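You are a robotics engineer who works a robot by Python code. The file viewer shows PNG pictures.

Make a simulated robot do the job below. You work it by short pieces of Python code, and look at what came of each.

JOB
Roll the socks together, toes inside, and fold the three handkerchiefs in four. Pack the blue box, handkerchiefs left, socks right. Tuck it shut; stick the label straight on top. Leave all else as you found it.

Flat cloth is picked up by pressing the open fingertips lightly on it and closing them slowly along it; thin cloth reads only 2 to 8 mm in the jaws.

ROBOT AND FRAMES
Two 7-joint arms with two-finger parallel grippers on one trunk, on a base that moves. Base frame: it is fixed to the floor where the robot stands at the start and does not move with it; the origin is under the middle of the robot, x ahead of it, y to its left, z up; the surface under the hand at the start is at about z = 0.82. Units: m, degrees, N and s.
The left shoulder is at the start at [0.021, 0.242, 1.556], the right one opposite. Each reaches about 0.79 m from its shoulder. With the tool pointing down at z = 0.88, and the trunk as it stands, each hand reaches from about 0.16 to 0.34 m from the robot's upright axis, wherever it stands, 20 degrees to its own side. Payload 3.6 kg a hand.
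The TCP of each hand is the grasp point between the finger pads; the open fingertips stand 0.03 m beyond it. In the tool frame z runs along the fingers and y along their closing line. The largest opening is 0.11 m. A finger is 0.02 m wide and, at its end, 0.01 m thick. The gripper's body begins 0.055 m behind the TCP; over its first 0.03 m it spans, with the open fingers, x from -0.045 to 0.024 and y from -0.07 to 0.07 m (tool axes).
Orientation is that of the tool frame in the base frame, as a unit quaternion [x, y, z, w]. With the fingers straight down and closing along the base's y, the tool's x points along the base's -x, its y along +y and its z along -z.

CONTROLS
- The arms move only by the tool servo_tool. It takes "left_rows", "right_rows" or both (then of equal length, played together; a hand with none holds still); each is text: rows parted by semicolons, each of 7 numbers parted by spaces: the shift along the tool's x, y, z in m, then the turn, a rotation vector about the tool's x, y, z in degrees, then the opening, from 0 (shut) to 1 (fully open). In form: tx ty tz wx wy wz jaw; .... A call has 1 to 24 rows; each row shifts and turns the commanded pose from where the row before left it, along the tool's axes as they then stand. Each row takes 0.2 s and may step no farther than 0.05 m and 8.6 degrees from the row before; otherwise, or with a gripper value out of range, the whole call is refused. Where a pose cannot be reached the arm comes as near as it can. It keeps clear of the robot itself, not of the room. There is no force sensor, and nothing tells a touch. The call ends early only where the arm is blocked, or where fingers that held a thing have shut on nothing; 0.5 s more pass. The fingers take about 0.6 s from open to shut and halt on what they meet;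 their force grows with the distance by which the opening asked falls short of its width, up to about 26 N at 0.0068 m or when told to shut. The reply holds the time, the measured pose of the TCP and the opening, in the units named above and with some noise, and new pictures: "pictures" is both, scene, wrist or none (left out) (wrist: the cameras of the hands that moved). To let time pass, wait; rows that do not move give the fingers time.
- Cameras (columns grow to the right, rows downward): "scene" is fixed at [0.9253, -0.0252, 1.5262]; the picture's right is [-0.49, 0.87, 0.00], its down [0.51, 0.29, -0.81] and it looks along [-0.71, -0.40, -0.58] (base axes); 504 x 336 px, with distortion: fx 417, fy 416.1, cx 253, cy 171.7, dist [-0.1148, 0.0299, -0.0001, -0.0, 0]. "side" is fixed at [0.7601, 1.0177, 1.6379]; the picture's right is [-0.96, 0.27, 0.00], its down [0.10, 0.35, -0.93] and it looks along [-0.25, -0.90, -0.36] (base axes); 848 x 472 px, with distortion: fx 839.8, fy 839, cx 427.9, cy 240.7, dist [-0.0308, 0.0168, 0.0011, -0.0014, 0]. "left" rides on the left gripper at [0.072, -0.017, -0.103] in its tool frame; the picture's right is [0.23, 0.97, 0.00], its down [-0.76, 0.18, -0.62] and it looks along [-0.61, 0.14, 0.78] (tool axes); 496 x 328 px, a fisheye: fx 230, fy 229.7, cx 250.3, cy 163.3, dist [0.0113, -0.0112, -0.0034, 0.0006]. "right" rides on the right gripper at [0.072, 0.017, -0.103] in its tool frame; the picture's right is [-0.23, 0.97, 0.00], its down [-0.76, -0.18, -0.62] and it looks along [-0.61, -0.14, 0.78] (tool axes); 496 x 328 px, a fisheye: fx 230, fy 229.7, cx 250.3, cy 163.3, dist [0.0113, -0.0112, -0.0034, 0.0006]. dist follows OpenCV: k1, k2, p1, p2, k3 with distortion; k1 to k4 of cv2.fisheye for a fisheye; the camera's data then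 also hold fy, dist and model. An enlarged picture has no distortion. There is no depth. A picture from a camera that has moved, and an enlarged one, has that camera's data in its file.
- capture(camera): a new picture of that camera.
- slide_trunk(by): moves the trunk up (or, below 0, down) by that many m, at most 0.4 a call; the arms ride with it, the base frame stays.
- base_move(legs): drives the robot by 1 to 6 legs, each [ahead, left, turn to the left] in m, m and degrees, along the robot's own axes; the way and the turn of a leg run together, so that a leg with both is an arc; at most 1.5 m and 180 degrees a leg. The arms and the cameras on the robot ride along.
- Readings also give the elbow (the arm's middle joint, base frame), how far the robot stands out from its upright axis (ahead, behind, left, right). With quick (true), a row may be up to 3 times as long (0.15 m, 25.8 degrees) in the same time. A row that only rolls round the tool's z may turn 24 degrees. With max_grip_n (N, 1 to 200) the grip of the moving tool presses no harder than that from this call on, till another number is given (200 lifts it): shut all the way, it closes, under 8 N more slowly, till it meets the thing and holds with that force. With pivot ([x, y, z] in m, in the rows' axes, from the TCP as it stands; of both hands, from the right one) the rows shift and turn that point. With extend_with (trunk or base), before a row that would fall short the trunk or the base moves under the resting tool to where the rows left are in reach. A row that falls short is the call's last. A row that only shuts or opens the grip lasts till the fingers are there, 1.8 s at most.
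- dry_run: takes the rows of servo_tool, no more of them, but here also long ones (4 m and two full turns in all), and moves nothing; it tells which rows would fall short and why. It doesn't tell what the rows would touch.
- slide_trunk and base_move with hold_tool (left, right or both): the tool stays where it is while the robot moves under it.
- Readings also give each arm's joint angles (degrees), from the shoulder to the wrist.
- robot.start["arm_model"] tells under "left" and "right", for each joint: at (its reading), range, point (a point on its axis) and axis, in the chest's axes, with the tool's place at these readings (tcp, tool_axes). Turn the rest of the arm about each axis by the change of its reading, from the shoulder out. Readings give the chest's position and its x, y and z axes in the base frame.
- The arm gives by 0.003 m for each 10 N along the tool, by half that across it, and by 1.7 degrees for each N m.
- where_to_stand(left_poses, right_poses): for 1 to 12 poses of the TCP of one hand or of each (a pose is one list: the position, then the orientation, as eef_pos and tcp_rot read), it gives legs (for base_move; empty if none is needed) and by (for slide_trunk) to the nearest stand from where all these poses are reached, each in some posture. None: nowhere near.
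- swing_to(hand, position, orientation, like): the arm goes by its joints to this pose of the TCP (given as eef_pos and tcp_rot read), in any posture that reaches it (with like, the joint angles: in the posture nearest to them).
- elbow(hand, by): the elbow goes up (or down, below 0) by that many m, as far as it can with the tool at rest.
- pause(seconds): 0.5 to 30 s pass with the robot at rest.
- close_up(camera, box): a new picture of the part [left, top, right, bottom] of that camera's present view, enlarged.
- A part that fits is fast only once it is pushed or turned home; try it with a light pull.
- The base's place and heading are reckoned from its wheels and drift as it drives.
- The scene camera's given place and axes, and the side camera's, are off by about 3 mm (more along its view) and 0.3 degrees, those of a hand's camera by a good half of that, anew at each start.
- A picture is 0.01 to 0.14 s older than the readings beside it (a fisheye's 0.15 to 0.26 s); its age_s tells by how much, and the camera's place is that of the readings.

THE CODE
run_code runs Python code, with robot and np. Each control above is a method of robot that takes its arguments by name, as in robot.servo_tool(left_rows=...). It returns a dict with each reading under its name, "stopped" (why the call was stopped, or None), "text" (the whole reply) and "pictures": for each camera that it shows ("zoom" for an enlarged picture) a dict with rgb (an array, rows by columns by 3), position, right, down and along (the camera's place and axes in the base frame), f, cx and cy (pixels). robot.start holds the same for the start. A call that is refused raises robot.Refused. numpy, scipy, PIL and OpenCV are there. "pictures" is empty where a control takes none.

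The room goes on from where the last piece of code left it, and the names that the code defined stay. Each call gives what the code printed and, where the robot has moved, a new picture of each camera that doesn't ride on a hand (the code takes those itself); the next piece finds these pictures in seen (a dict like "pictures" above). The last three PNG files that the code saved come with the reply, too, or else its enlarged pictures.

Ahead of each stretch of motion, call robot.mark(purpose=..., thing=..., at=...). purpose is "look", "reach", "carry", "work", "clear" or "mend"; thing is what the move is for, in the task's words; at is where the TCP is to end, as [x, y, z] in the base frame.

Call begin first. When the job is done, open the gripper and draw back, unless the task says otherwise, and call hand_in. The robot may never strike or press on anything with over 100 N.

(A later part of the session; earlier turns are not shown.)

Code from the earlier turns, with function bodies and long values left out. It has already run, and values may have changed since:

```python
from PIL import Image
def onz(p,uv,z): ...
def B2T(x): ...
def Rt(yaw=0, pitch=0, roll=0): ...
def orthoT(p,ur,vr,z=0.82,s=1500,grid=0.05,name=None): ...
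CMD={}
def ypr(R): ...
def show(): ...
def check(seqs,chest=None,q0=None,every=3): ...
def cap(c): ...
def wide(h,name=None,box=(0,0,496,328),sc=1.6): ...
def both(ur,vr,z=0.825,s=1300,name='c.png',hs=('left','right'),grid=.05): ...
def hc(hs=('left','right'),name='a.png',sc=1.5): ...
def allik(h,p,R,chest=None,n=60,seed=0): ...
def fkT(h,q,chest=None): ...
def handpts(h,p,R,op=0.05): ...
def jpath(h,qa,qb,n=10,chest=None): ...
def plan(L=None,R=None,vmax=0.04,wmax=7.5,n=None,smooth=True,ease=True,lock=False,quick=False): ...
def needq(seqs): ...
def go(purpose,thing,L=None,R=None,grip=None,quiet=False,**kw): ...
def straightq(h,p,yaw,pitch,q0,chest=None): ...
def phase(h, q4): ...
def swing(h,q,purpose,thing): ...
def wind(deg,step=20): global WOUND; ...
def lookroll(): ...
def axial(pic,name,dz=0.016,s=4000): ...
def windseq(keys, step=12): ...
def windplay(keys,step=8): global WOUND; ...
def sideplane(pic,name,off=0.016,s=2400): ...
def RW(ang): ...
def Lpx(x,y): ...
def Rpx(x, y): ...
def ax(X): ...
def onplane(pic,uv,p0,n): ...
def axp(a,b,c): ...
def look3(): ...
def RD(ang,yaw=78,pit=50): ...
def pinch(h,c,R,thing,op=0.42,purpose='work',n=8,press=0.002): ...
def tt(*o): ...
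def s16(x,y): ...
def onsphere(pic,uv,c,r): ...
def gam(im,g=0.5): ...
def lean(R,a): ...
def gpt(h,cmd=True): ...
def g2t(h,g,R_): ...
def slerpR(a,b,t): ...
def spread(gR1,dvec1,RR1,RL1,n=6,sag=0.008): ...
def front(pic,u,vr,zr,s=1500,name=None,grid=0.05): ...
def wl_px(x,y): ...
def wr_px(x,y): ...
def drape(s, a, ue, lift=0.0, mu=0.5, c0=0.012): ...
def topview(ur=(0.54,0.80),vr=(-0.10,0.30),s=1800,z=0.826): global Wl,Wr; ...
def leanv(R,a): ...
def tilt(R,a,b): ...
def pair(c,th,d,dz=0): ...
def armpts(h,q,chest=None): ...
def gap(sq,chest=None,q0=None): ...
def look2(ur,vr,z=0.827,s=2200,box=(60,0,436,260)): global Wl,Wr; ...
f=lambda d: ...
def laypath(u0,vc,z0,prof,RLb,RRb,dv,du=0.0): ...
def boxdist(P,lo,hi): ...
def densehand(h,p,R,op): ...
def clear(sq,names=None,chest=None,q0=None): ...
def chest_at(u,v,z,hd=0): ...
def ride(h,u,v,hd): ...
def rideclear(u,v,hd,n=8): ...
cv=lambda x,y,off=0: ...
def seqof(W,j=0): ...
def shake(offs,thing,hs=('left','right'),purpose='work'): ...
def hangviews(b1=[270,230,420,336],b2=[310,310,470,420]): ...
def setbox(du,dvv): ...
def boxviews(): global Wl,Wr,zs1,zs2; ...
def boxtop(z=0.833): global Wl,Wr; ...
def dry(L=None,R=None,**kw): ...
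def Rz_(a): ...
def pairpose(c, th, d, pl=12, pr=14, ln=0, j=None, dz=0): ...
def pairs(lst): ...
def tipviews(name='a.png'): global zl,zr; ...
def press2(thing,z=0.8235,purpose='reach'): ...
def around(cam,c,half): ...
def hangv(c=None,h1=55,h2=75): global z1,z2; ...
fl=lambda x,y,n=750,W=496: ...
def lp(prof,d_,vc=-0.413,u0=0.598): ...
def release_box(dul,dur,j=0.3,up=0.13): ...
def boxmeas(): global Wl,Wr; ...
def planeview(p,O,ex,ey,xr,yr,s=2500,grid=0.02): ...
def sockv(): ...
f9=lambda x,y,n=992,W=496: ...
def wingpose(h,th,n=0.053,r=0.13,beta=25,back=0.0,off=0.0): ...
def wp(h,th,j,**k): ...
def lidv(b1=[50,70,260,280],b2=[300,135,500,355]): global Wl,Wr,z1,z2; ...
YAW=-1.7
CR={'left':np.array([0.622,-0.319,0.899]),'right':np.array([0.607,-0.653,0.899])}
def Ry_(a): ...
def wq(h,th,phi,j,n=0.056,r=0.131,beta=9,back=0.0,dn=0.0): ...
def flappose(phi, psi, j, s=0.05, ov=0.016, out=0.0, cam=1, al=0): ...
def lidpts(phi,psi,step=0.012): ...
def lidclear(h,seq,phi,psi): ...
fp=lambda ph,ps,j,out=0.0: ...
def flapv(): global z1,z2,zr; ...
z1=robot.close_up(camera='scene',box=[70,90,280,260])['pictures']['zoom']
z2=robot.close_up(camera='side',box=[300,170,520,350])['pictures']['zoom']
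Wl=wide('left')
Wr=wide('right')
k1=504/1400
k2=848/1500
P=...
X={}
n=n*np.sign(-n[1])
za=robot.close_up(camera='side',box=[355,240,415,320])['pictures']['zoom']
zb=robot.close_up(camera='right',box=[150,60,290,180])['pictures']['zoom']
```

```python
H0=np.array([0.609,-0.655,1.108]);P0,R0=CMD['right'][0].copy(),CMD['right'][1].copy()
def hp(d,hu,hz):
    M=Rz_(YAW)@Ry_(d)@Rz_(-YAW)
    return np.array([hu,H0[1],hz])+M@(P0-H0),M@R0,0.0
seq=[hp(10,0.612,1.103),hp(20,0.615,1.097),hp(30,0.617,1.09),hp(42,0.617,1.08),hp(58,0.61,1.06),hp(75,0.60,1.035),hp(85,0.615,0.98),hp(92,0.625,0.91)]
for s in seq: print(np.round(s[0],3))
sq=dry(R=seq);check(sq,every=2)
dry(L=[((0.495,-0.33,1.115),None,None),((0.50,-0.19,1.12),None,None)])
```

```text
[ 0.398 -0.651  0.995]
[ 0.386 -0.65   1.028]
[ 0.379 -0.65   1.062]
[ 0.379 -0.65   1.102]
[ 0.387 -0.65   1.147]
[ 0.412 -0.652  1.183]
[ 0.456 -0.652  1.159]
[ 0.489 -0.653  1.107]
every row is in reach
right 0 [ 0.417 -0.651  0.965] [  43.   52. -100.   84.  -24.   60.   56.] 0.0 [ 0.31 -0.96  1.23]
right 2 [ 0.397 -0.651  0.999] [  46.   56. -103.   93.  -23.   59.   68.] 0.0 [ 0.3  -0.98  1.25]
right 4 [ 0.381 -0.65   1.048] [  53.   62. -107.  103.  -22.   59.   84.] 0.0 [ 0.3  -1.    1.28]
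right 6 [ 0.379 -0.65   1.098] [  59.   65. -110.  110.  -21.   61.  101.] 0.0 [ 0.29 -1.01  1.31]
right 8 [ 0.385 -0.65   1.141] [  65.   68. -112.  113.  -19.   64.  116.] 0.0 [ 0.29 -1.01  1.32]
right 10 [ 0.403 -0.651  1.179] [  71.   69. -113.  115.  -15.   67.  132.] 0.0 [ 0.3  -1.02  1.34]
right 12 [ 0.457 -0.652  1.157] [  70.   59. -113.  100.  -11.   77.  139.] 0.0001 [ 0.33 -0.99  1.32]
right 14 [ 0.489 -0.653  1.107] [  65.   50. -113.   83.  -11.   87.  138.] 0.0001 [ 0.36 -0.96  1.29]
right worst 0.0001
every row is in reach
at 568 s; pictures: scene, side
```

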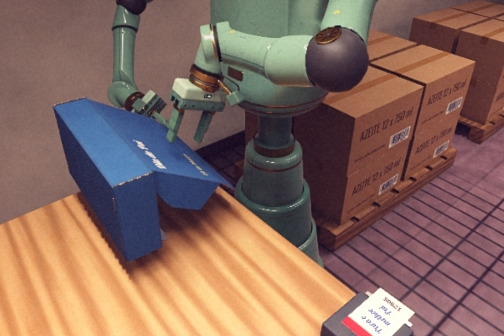

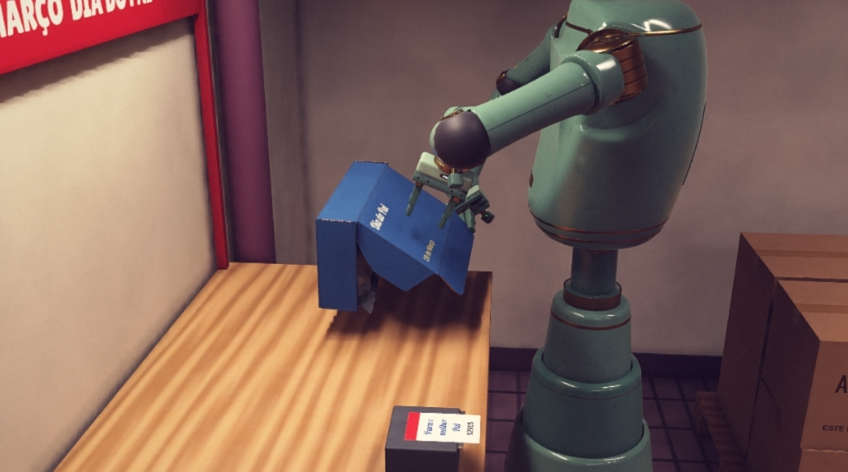

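```python
go('mend','blue box',L=[((0.495,-0.33,1.115),None,None),((0.50,-0.19,1.12),None,None)],quiet=True)
go('mend','blue box',R=[hp(10,0.614,1.103),hp(20,0.618,1.097),hp(30,0.622,1.09),hp(45,0.622,1.08)],wmax=4,vmax=0.02)
def bv(b1=[60,70,290,270],b2=[290,140,530,350]):
    global z1,z2
    z1=robot.close_up(camera='scene',box=b1)['pictures']['zoom'];z2=robot.close_up(camera='side',box=b2)['pictures']['zoom']
    Image.fromarray(gam(z1['rgb'],.65)).resize((1008,664),Image.LANCZOS).save('a.png')
    Image.fromarray(gam(z2['rgb'],.55)).resize((1696,950),Image.LANCZOS).save('b.png')
bv()
```

```text
t 573.4 stopped None base [ 0.1365 -0.4991] 0.4 chest z 1.3978
  left [ 0.5004 -0.1893  1.1197] [-20.4  23.5  71.2] open 0.06 err mm [ 0.4  0.7 -0.3] 0.2 q [75.3, 79.0, -95.5, 131.8, 76.3, -67.6, -12.4] elb [0.25 0.05 1.37]
  right [ 0.3858 -0.6496  1.1142] [103.3  86.8  80.1] open 0.0041 err mm [ 0.5  0.4 -0.2] 0.9 q [63.0, 65.6, -112.0, 110.5, -20.2, 61.7, 106.4] elb [ 0.3  -1.01  1.31]
at 573 s; pictures: scene, side, a.png, b.png
```

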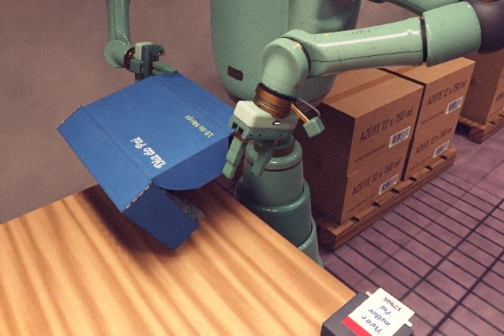

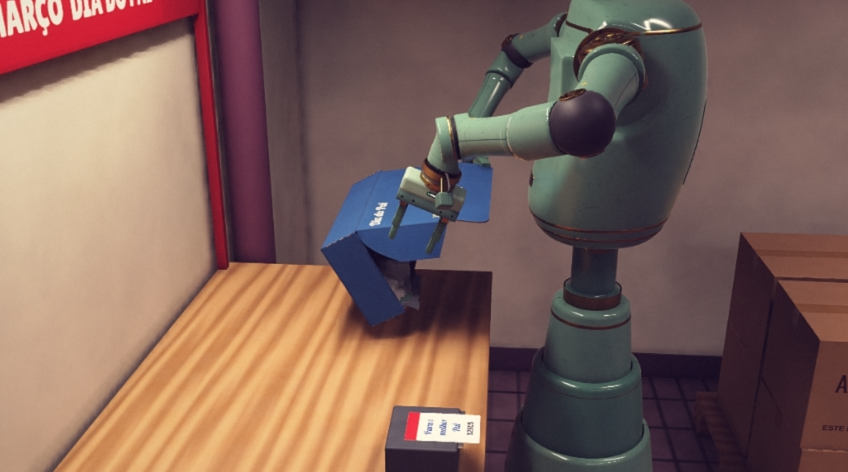

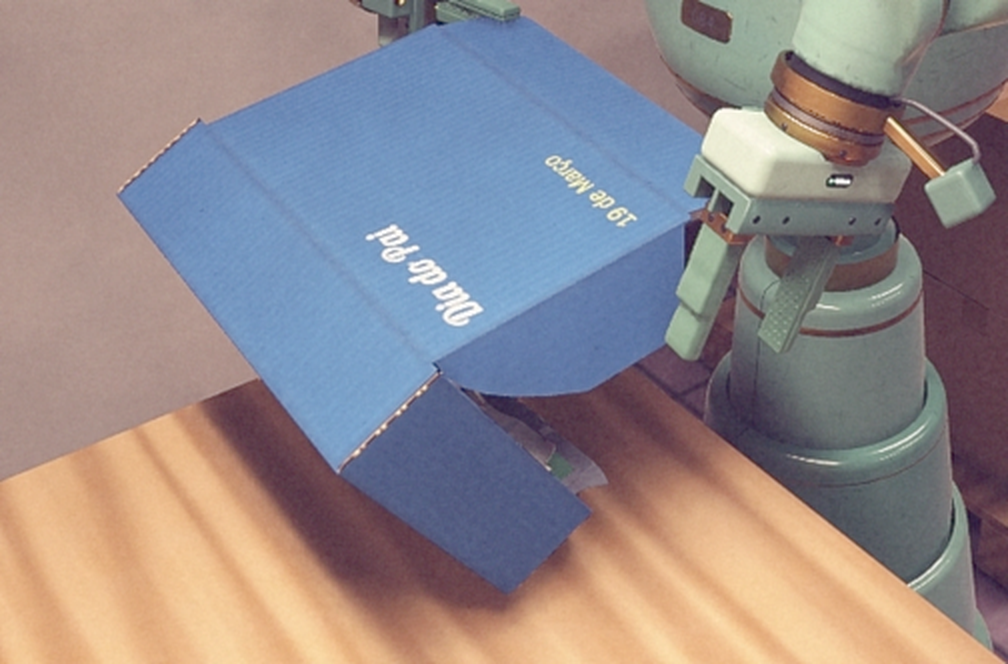

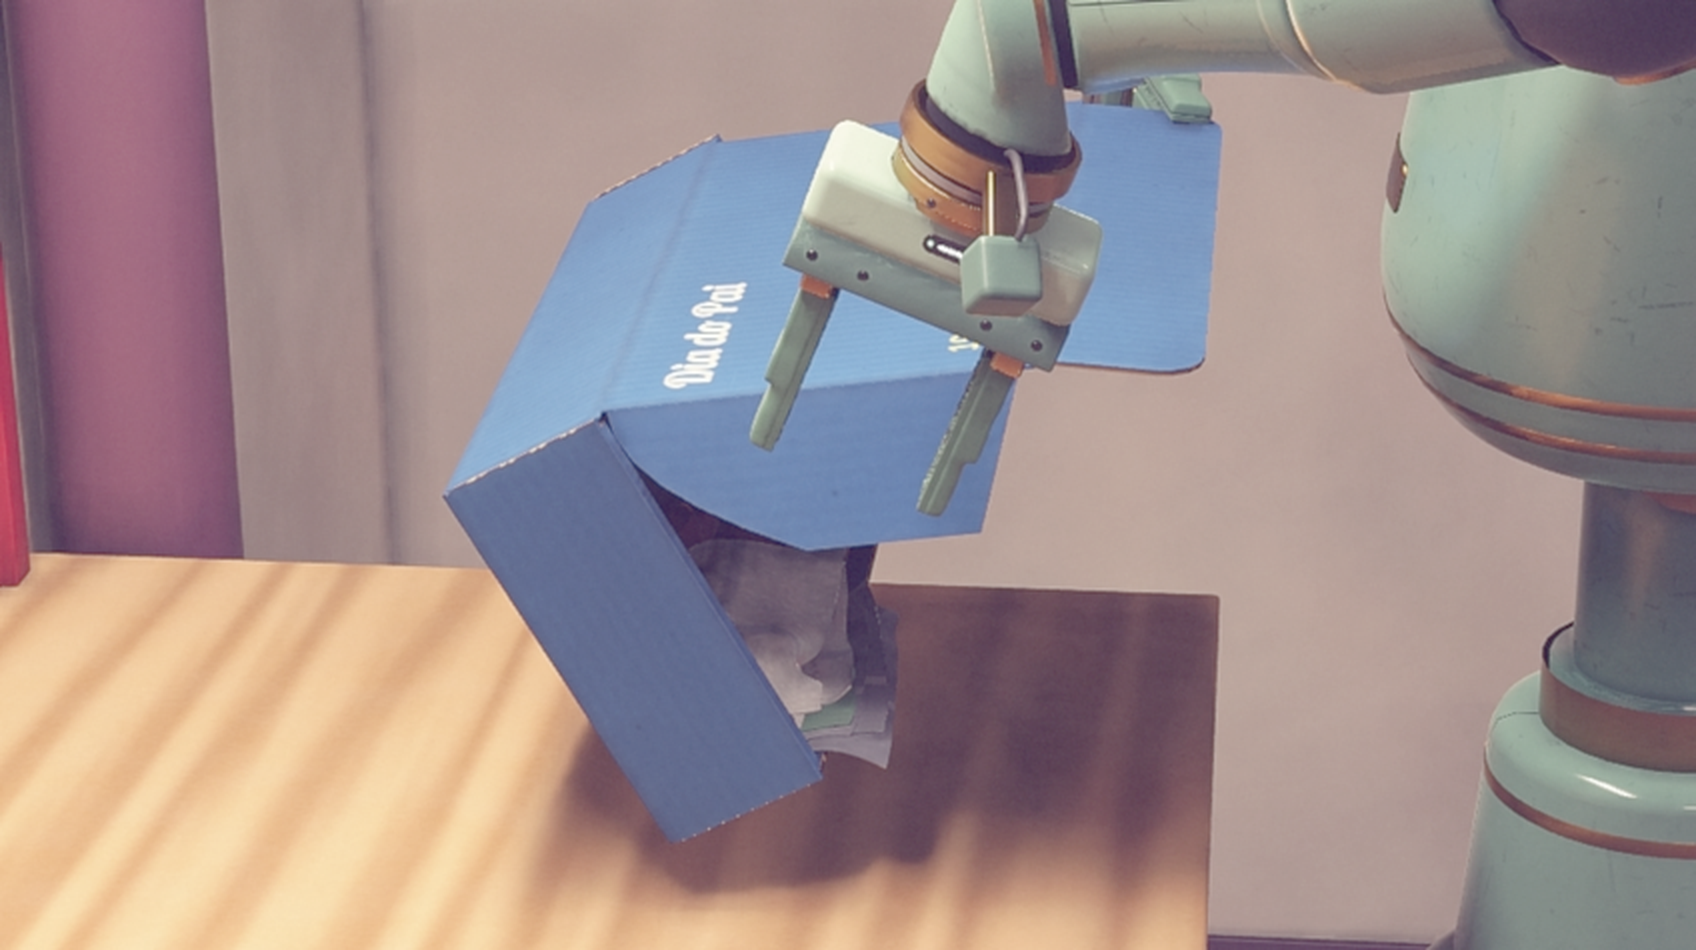

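```python
def corners(P):
    X={}
    for k,(a,b) in P.items():
        X[k],e=tt((z1,np.array(a)/2),(z2,np.array(b)/2));print(k,np.round(X[k],4),e)
    return X
X=corners({'A':((338,472),(444,495)),'B':((438,368),(604,415)),'C':((508,594),(675,842)),'D':((591,512),(822,775)),'rA':((118,193),(588,205)),'rB':((199,120),(718,136))})
d=X['A']-X['C'];print('tau',np.degrees(np.arctan2(d[2],d[0])))
```

```text
A [ 0.6911 -0.2958  1.0253] [0.0009, 0.0009]
B [ 0.6202 -0.2983  1.0631] [0.0013, 0.0013]
C [ 0.5958 -0.3053  0.8551] [0.0015, 0.0015]
D [ 0.528  -0.2998  0.8937] [0.0015, 0.0015]
rA [ 0.6837 -0.6548  1.0463] [0.0004, 0.0004]
rB [ 0.6151 -0.6533  1.0844] [0.0009, 0.0009]
tau 60.74216766985854
at 573 s; pictures: none, as the robot has not moved
```

```python
def fq(hu,hz,ph,ps,j=0.0,hv=None):
    p,R_,j=fp(ph,ps,j);return p+np.array([hu-CR['right'][0],0 if hv is None else hv-CR['right'][1],hz-CR['right'][2]]),R_,j
print(CMD['right'][0],fq(0.623,1.087,83,18)[0],fq(0.609,1.108,125,21)[0],P0,fp(47.9,0,0)[0])
seq=[fq(0.615,1.068,69,17),fq(0.606,1.042,55,15),fq(0.618,1.012,50,12),fq(0.624,0.975,47,9),fq(0.622,0.935,45,7),fq(0.618,0.904,44,5)]
for s in seq: print(np.round(s[0],3))
sq=dry(R=seq);gap(sq)
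X=corners({'w1':((590,392),(806,549))})
```

```text
[ 0.3852 -0.6501  1.1144] [ 0.3888 -0.65    1.1013] [ 0.4273 -0.6516  0.9607] [ 0.4173 -0.6514  0.9649] [ 0.429  -0.6518  1.0609]
[ 0.391 -0.65   1.139]
[ 0.407 -0.651  1.167]
[ 0.431 -0.651  1.156]
[ 0.446 -0.652  1.13 ]
[ 0.451 -0.652  1.098]
[ 0.451 -0.652  1.071]
every row is in reach
gaps arm-arm, arm-hand, hand-hand [0.512 0.404 0.393] [5 5 6]
w1 [ 0.5315 -0.2807  1.0109] [0.0011, 0.0011]
at 573 s; pictures: scene, side
```

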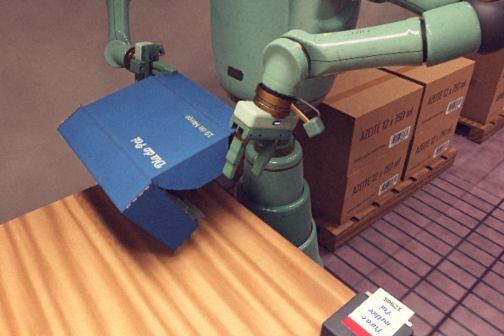

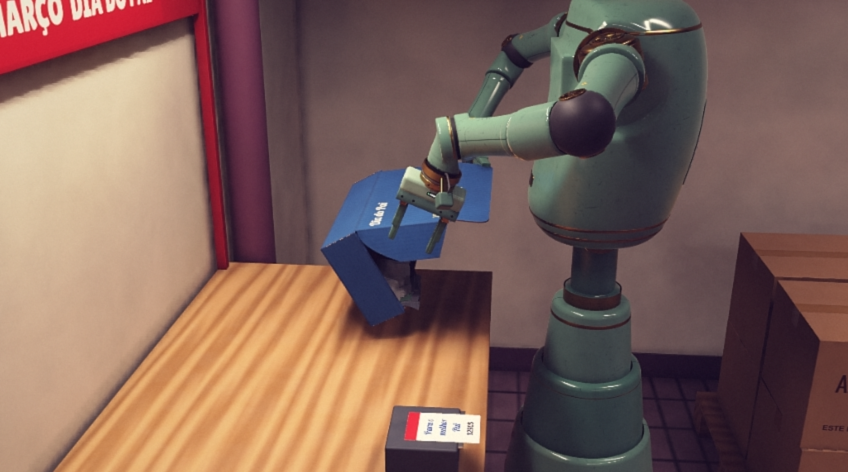

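```python
seq=[fq(0.613,1.078,69,16),fq(0.604,1.050,55,14),fq(0.616,1.018,46,11),fq(0.623,0.98,35,8),fq(0.622,0.938,24,6),fq(0.618,0.904,16,4)]
sq=dry(R=seq);check(sq,every=2)
```

```text
every row is in reach
right 0 [ 0.385 -0.65   1.114] [  63.   66. -112.  110.  -20.   62.  105.] 0.0001 [ 0.3  -1.01  1.31]
right 2 [ 0.387 -0.65   1.14 ] [  66.   67. -113.  113.  -18.   64.  116.] 0.0 [ 0.3  -1.01  1.32]
right 4 [ 0.397 -0.651  1.17 ] [  70.   68. -114.  114.  -15.   67.  129.] 0.0 [ 0.3  -1.02  1.33]
right 6 [ 0.429 -0.652  1.175] [  72.   64. -115.  108.  -10.   73.  140.] 0.0 [ 0.32 -1.01  1.33]
right 8 [ 0.474 -0.653  1.171] [  73.   58. -117.   98.   -6.   80.  150.] 0.0 [ 0.34 -0.99  1.33]
right 10 [ 0.518 -0.654  1.153] [  74.   50. -122.   86.    0.   88.  157.] 0.0 [ 0.38 -0.96  1.32]
right 12 [ 0.55  -0.655  1.13 ] [  74.   42. -128.   74.    5.   97.  162.] 0.0 [ 0.4  -0.93  1.31]
right worst 0.0001
at 573 s; pictures: scene, side
```

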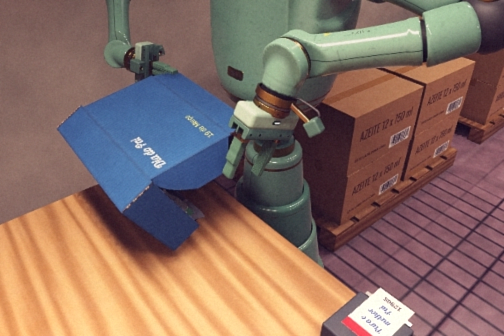

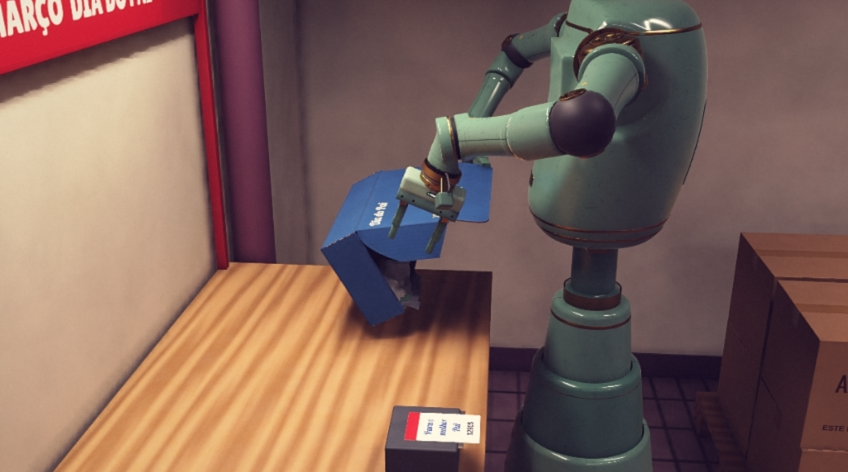

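```python
go('mend','blue box',R=seq[:4],wmax=4,vmax=0.02);bv()
```

```text
t 577.0 stopped None base [ 0.1365 -0.4991] 0.4 chest z 1.3967
  left [ 0.5005 -0.1893  1.1197] [-20.4  23.5  71.2] open 0.06 err mm [ 0.5  0.7 -0.3] 0.2 q [75.4, 79.1, -95.5, 131.9, 76.5, -67.8, -12.4] elb [0.25 0.05 1.37]
  right [ 0.4833 -0.6525  1.1688] [ 98.9 101.1 135.6] open 0.002 err mm [ 1.1  0.4 -0.7] 0.4 q [73.3, 56.4, -116.9, 96.1, -4.8, 81.1, 151.6] elb [ 0.35 -0.98  1.32]
at 577 s; pictures: scene, side, a.png, b.png
```

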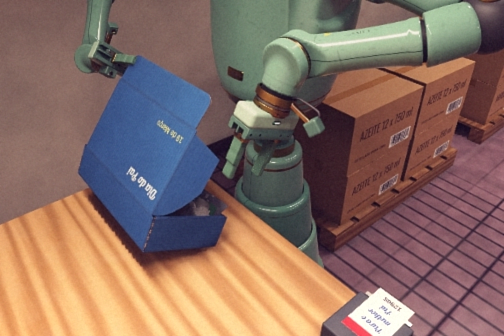

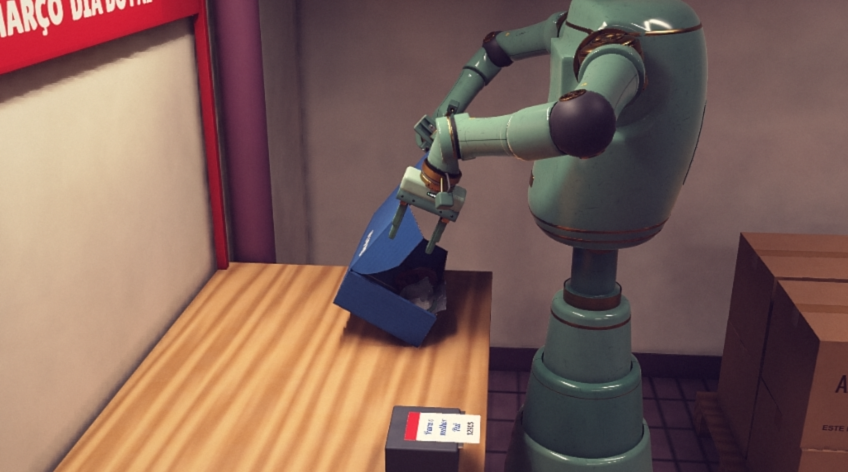

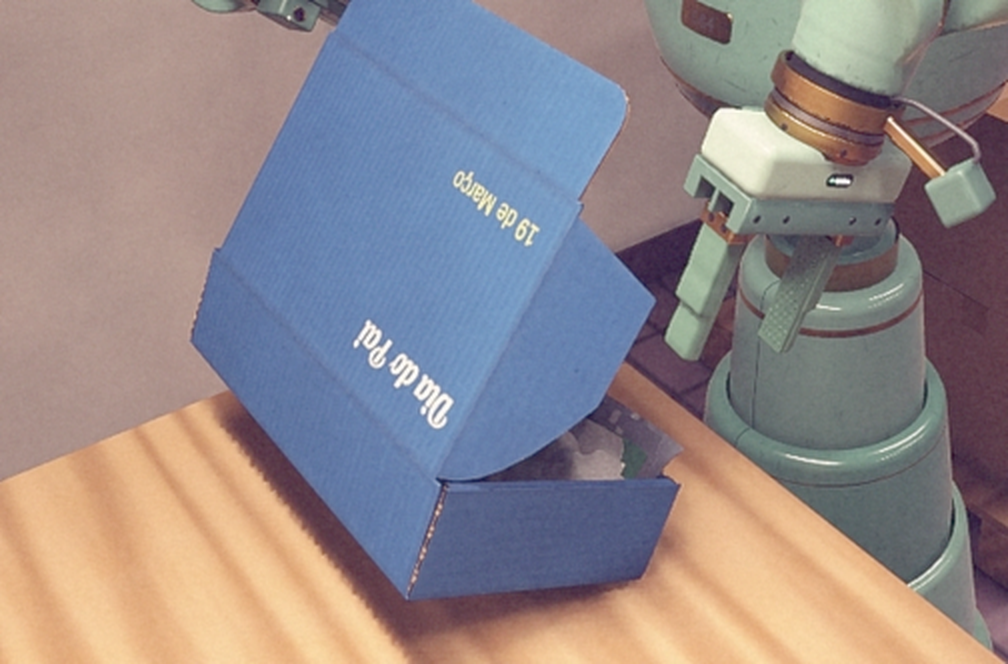

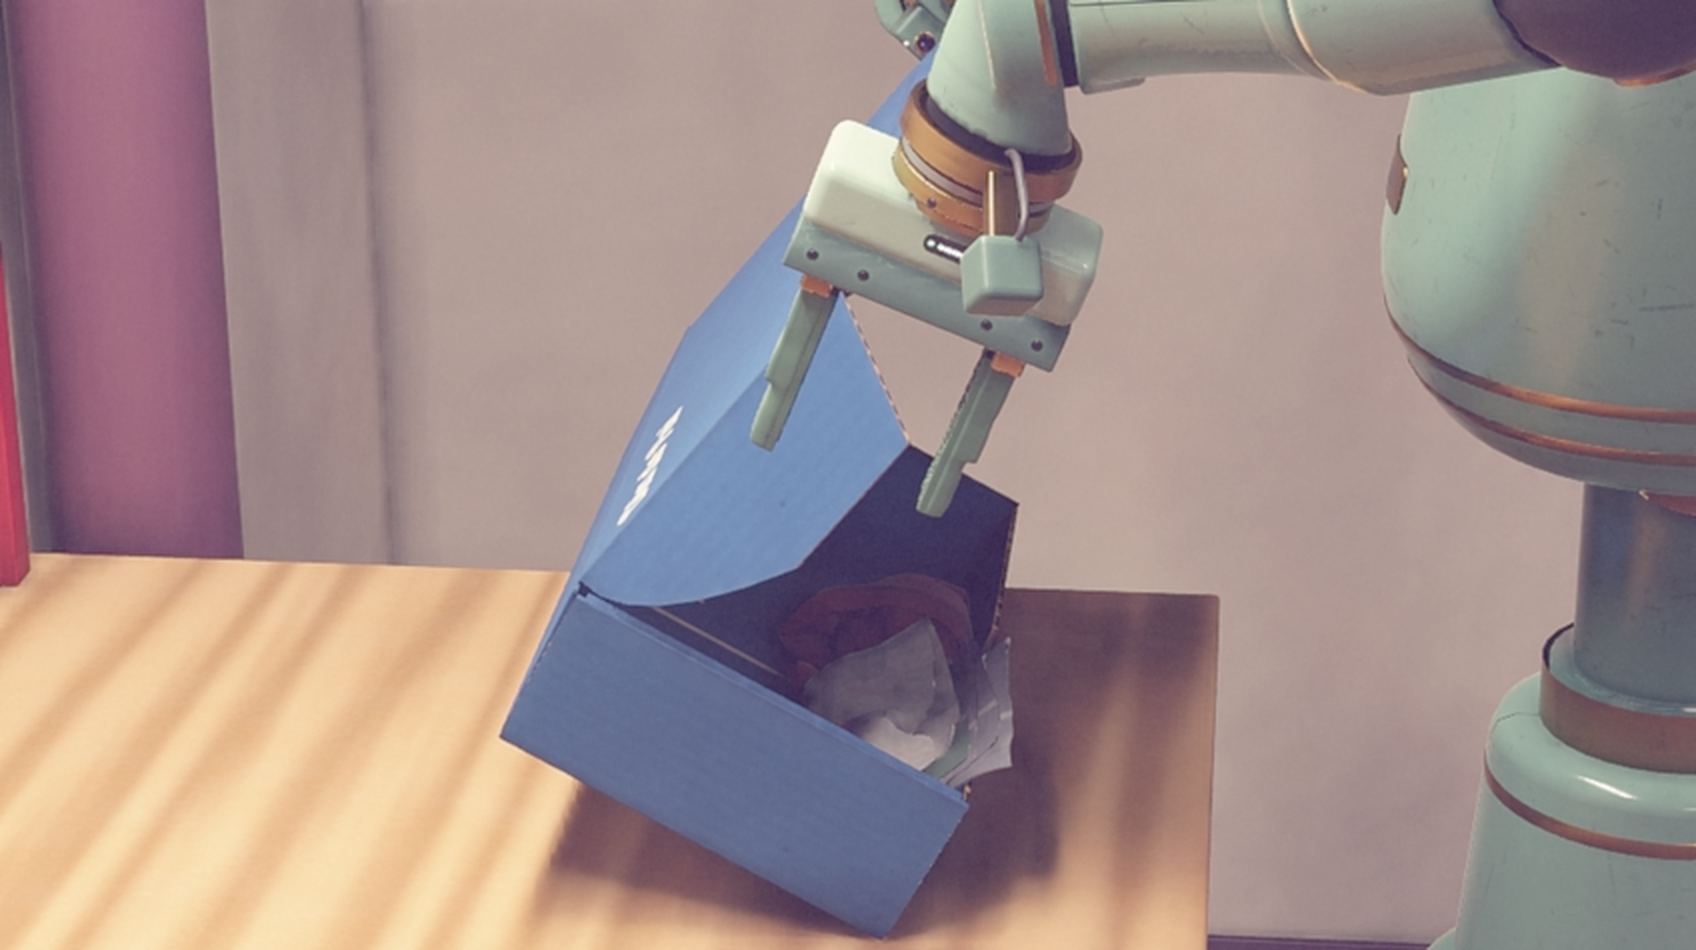

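```python
X=corners({'A':((408,598),(501,735)),'B':((441,480),(580,590)),'C':((641,578),(885,939)),'D':((679,485),(968,803)),'rB':((215,249),(688,328))})
d=X['A']-X['C'];print('tau',np.degrees(np.arctan2(d[2],d[0])))
```

```text
A [ 0.6696 -0.2899  0.9137] [0.0009, 0.0009]
B [ 0.6322 -0.2968  0.9829] [0.0004, 0.0004]
C [ 0.4991 -0.2882  0.819 ] [0.0013, 0.0013]
D [ 0.4619 -0.2871  0.8886] [0.0015, 0.0015]
rB [ 0.6315 -0.6444  0.9831] [0.0, 0.0]
tau 29.02905610750576
at 577 s; pictures: none, as the robot has not moved
```

```python
print(fq(0.6395,0.986,41,2)[0],fq(0.6395,0.986,40,3)[0],CMD['right'][0])
go('mend','blue box',R=[fq(0.633,0.942,29,2),fq(0.625,0.904,18,2)],wmax=4,vmax=0.02);bv()
Wl=wide('left',box=(110,0,390,240));Image.fromarray(gam(Wl['rgb'][::-1,::-1],.5)).resize((1000,1000),Image.LANCZOS).save('c.png')
```

```text
[ 0.4831 -0.6523  1.1632] [ 0.4856 -0.6524  1.1654] [ 0.4822 -0.6528  1.1695]
t 579.2 stopped None base [ 0.1364 -0.4991] 0.4 chest z 1.3968
  left [ 0.5004 -0.1893  1.1197] [-20.4  23.5  71.2] open 0.06 err mm [ 0.4  0.7 -0.3] 0.2 q [75.4, 79.1, -95.5, 131.9, 76.5, -67.7, -12.4] elb [0.25 0.05 1.37]
  right [ 0.5506 -0.6543  1.1281] [ 93.6 104.2 159.2] open 0.0019 err mm [ 0.4  0.4 -0. ] 0.1 q [69.2, 44.0, -118.6, 74.0, 0.1, 94.2, 166.9] elb [ 0.39 -0.93  1.29]
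at 580 s; pictures: scene, side, a.png, b.png, c.png
```

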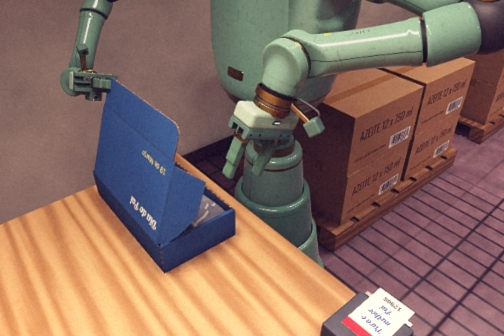

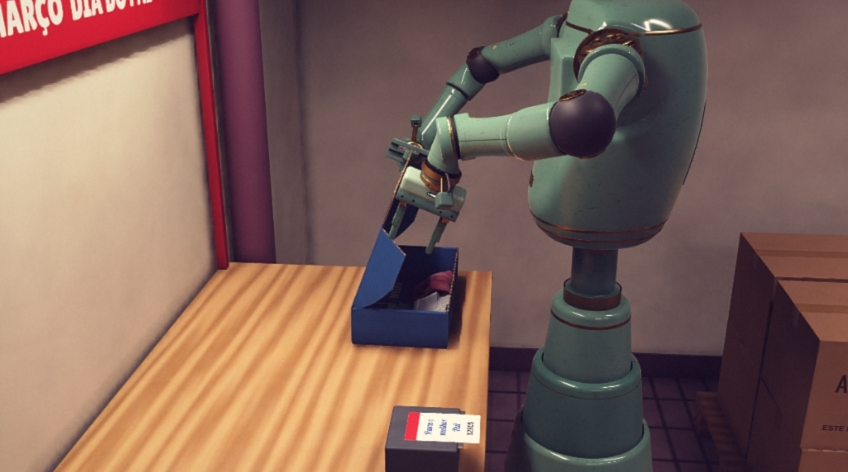

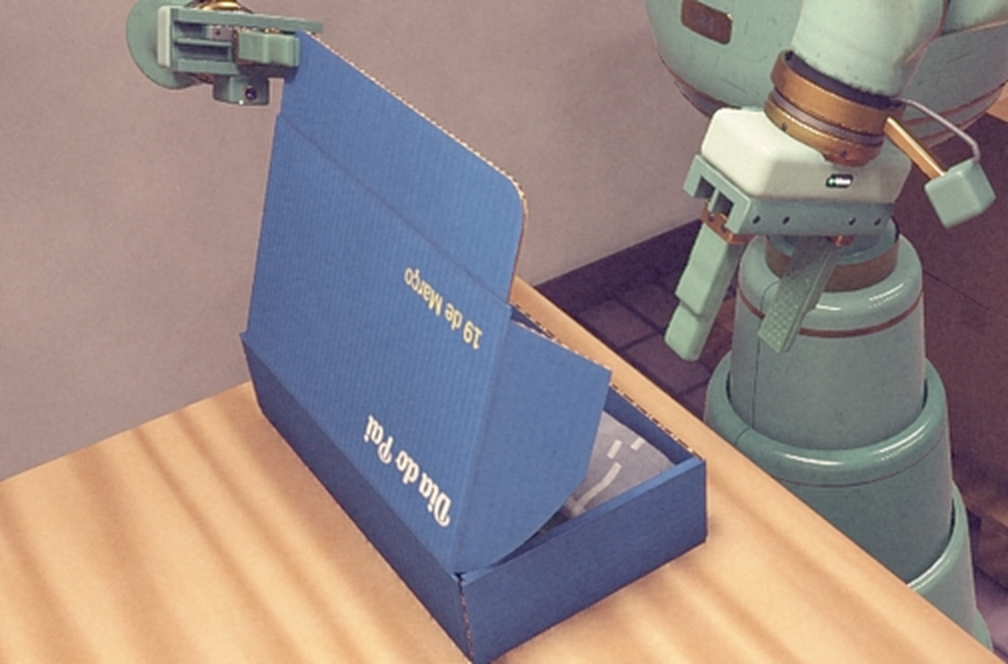

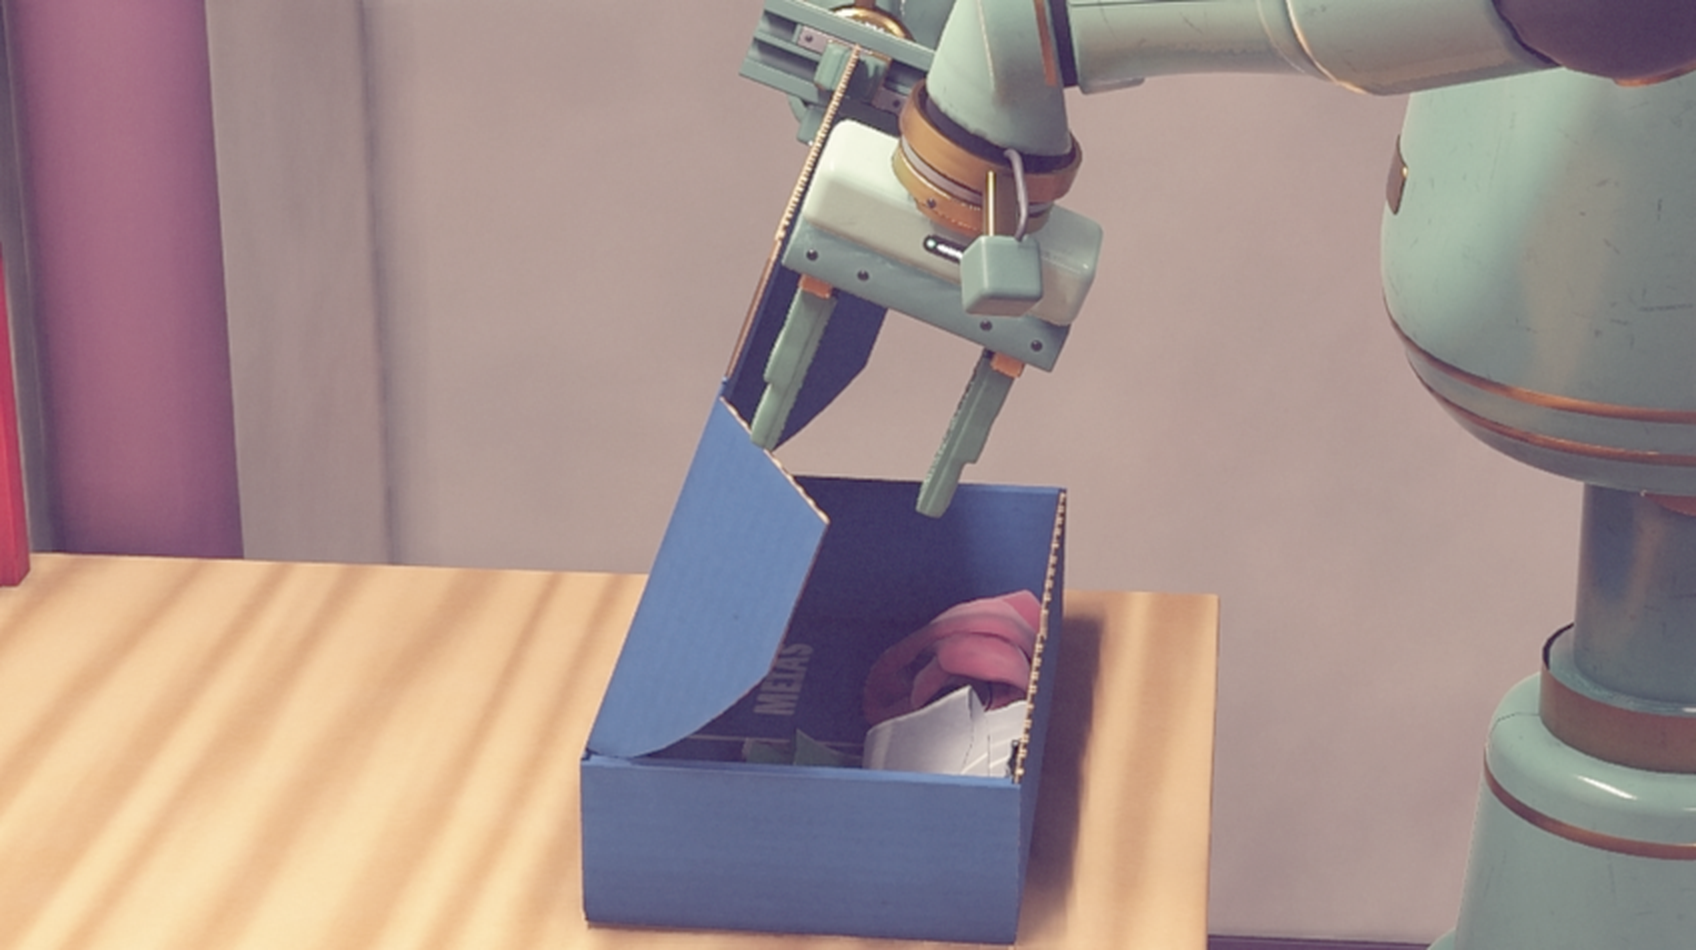

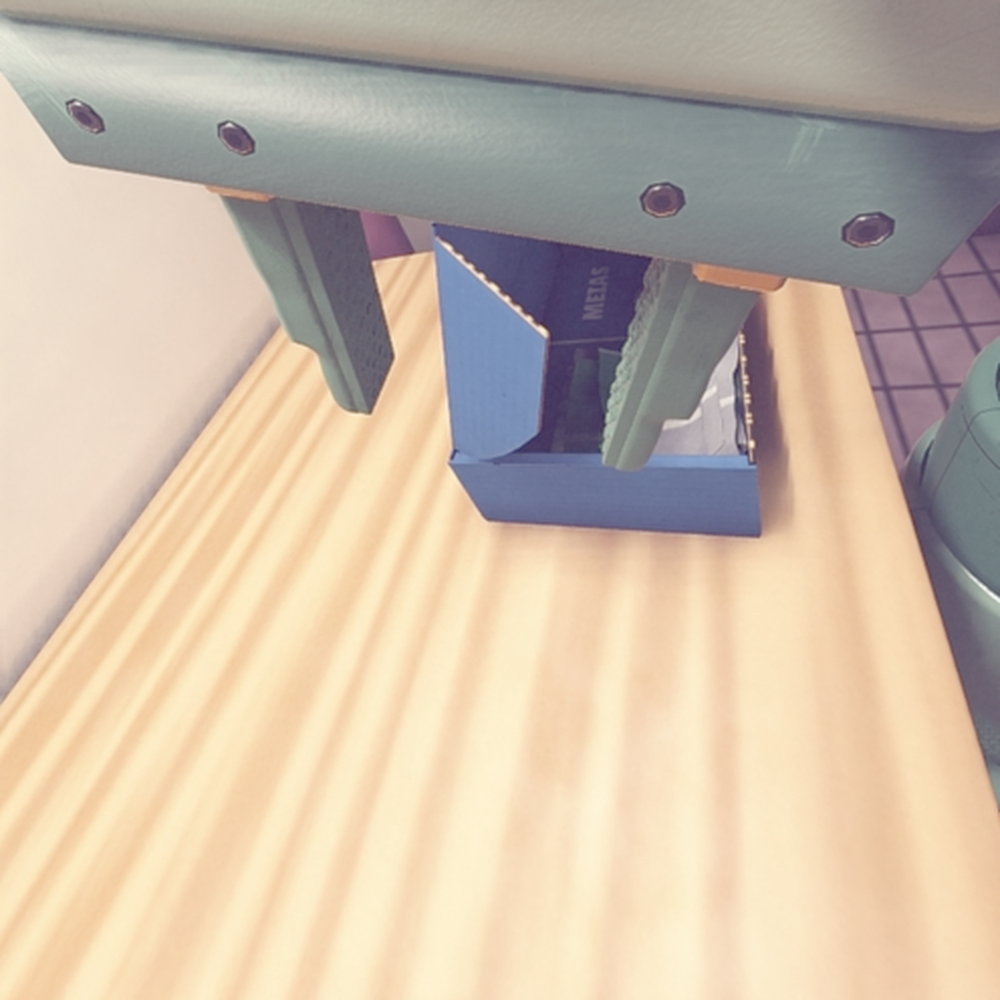

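```python
X=corners({'B':((458,575),(583,755)),'D':((706,459),(1021,783)),'C':((706,540),(1018,944)),'E':((509,303),(724,380)),'wt':((611,371),(829,520))})
print('rD',B2T(onz(z2,np.array([1066,490])/2,0.899)),'rB',B2T(onz(z1,np.array([241,334])/2,0.899)))
```

```text
B [ 0.6333 -0.2954  0.9035] [0.0003, 0.0003]
D [ 0.4383 -0.2856  0.9002] [0.0012, 0.0012]
C [ 0.4391 -0.2879  0.8192] [0.0011, 0.0011]
E [ 0.5676 -0.3036  1.0803] [0.0006, 0.0006]
wt [ 0.5207 -0.2712  1.0281] [0.0016, 0.0016]
rD [ 0.4324 -0.6414  0.899 ] rB [ 0.6286 -0.6492  0.899 ]
at 580 s; pictures: none, as the robot has not moved
```

```python
CR={'left':np.array([0.641,-0.317,0.902]),'right':np.array([0.635,-0.650,0.9025])};YAW=-1.2
RL1=lean(Rt(-90,0),18)
W_=[((0.44,-0.26,1.11),lean(Rt(-90,4),20),0.7),((0.43,-0.35,1.07),RL1,0.9),((0.445,-0.425,1.03),RL1,1.0)]
sq=dry(L=W_);print(lidclear('left',sq['left'],21,0));gap(sq);check(sq)
```

```text
left hand would fall short: row 3 (row 3: joint 4 at its end (1 is at the shoulder); short by 0.013 m and 1.0 degrees; another posture of the arm reaches the last pose; with extend_with the robot looks for a place from which the rows are in reach)
[0.109 0.1   0.084 0.07  0.063 0.052 0.061 0.064 0.061]
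gaps arm-arm, arm-hand, hand-hand [0.291 0.192 0.181] [8 8 8]
left 0 [ 0.5  -0.19  1.12] [ 75.  79. -95. 132.  77. -68. -12.] 0.0 [0.25 0.05 1.37]
left 3 [ 0.439 -0.265  1.109] [ 72.  66. -98. 142.  71. -89.  20.] 0.0183 [0.3  0.02 1.34]
left 6 [ 0.432 -0.374  1.058] [  67.   37. -103.  134.   73. -108.   46.] 0.0001 [ 0.4  -0.09  1.28]
left 8 [ 0.445 -0.425  1.03 ] [  64.   26. -103.  123.   72. -107.   47.] 0.0 [ 0.42 -0.14  1.26]
left worst 0.0183
at 580 s; pictures: scene, side
```

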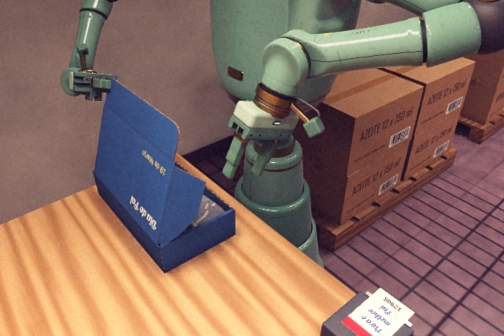

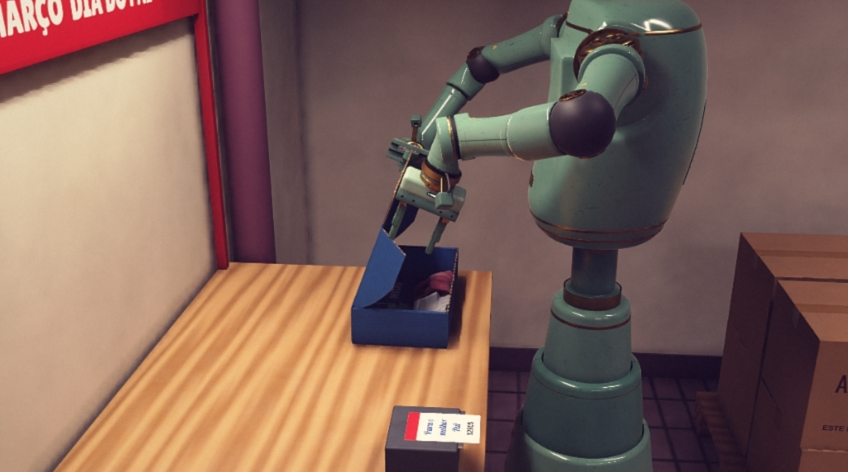

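```python
W_=[((0.46,-0.24,1.085),lean(Rt(-90,4),18),0.5),((0.445,-0.33,1.06),lean(Rt(-90,0),16),0.7),((0.45,-0.42,1.03),lean(Rt(-90,0),16),1.0)]
sq=dry(L=W_);print(lidclear('left',sq['left'],21,0))
wt=np.array([0.529,-0.283,1.031]);print([round(float(np.linalg.norm(densehand('left',p,R_,j*0.11)-wt,axis=1).min()),3) for p,R_,j in sq['left']])
```

```text
every row is in reach
[0.109 0.102 0.08  0.057 0.041 0.034 0.048 0.055 0.054]
[0.109, 0.097, 0.067, 0.045, 0.038, 0.05, 0.077, 0.109, 0.125]
at 580 s; pictures: scene, side
```

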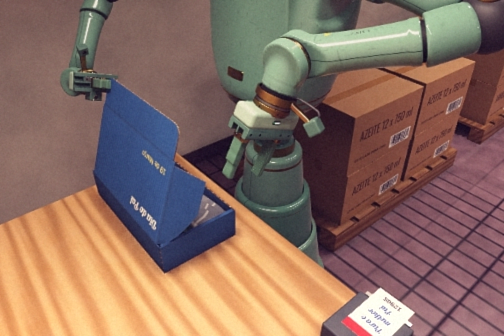

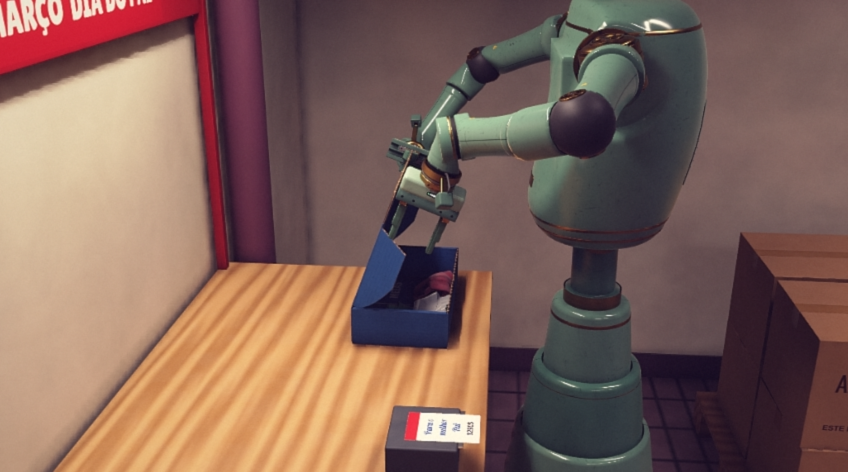

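```python
go('mend','handkerchiefs',L=W_)
def inv(z=0.84):
    global Wl
    Wl=wide('left',box=(110,0,390,230))
    Image.fromarray(gam(Wl['rgb'][::-1,::-1],.5)).resize((1100,1100),Image.LANCZOS).save('c.png')
    Image.fromarray(gam(orthoT(Wl,(0.42,0.66),(-0.68,-0.28),z=z,s=3200,grid=0.02),.55)).save('b.png')
inv()
```

```text
t 581.8 stopped None base [ 0.1364 -0.4991] 0.4 chest z 1.3968
  left [ 0.4502 -0.4193  1.0292] [ 0.8 16.3 90.8] open 0.11 err mm [ 0.2  0.7 -0.8] 0.4 q [66.9, 26.7, -104.5, 122.6, 73.4, -102.9, 44.9] elb [ 0.43 -0.14  1.27]
  right [ 0.5511 -0.6545  1.1281] [ 93.6 104.1 159.3] open 0.0019 err mm [ 0.9  0.3 -0. ] 0.1 q [69.2, 43.9, -118.6, 73.8, 0.1, 94.2, 166.9] elb [ 0.39 -0.93  1.29]
at 582 s; pictures: scene, side, c.png, b.png
```

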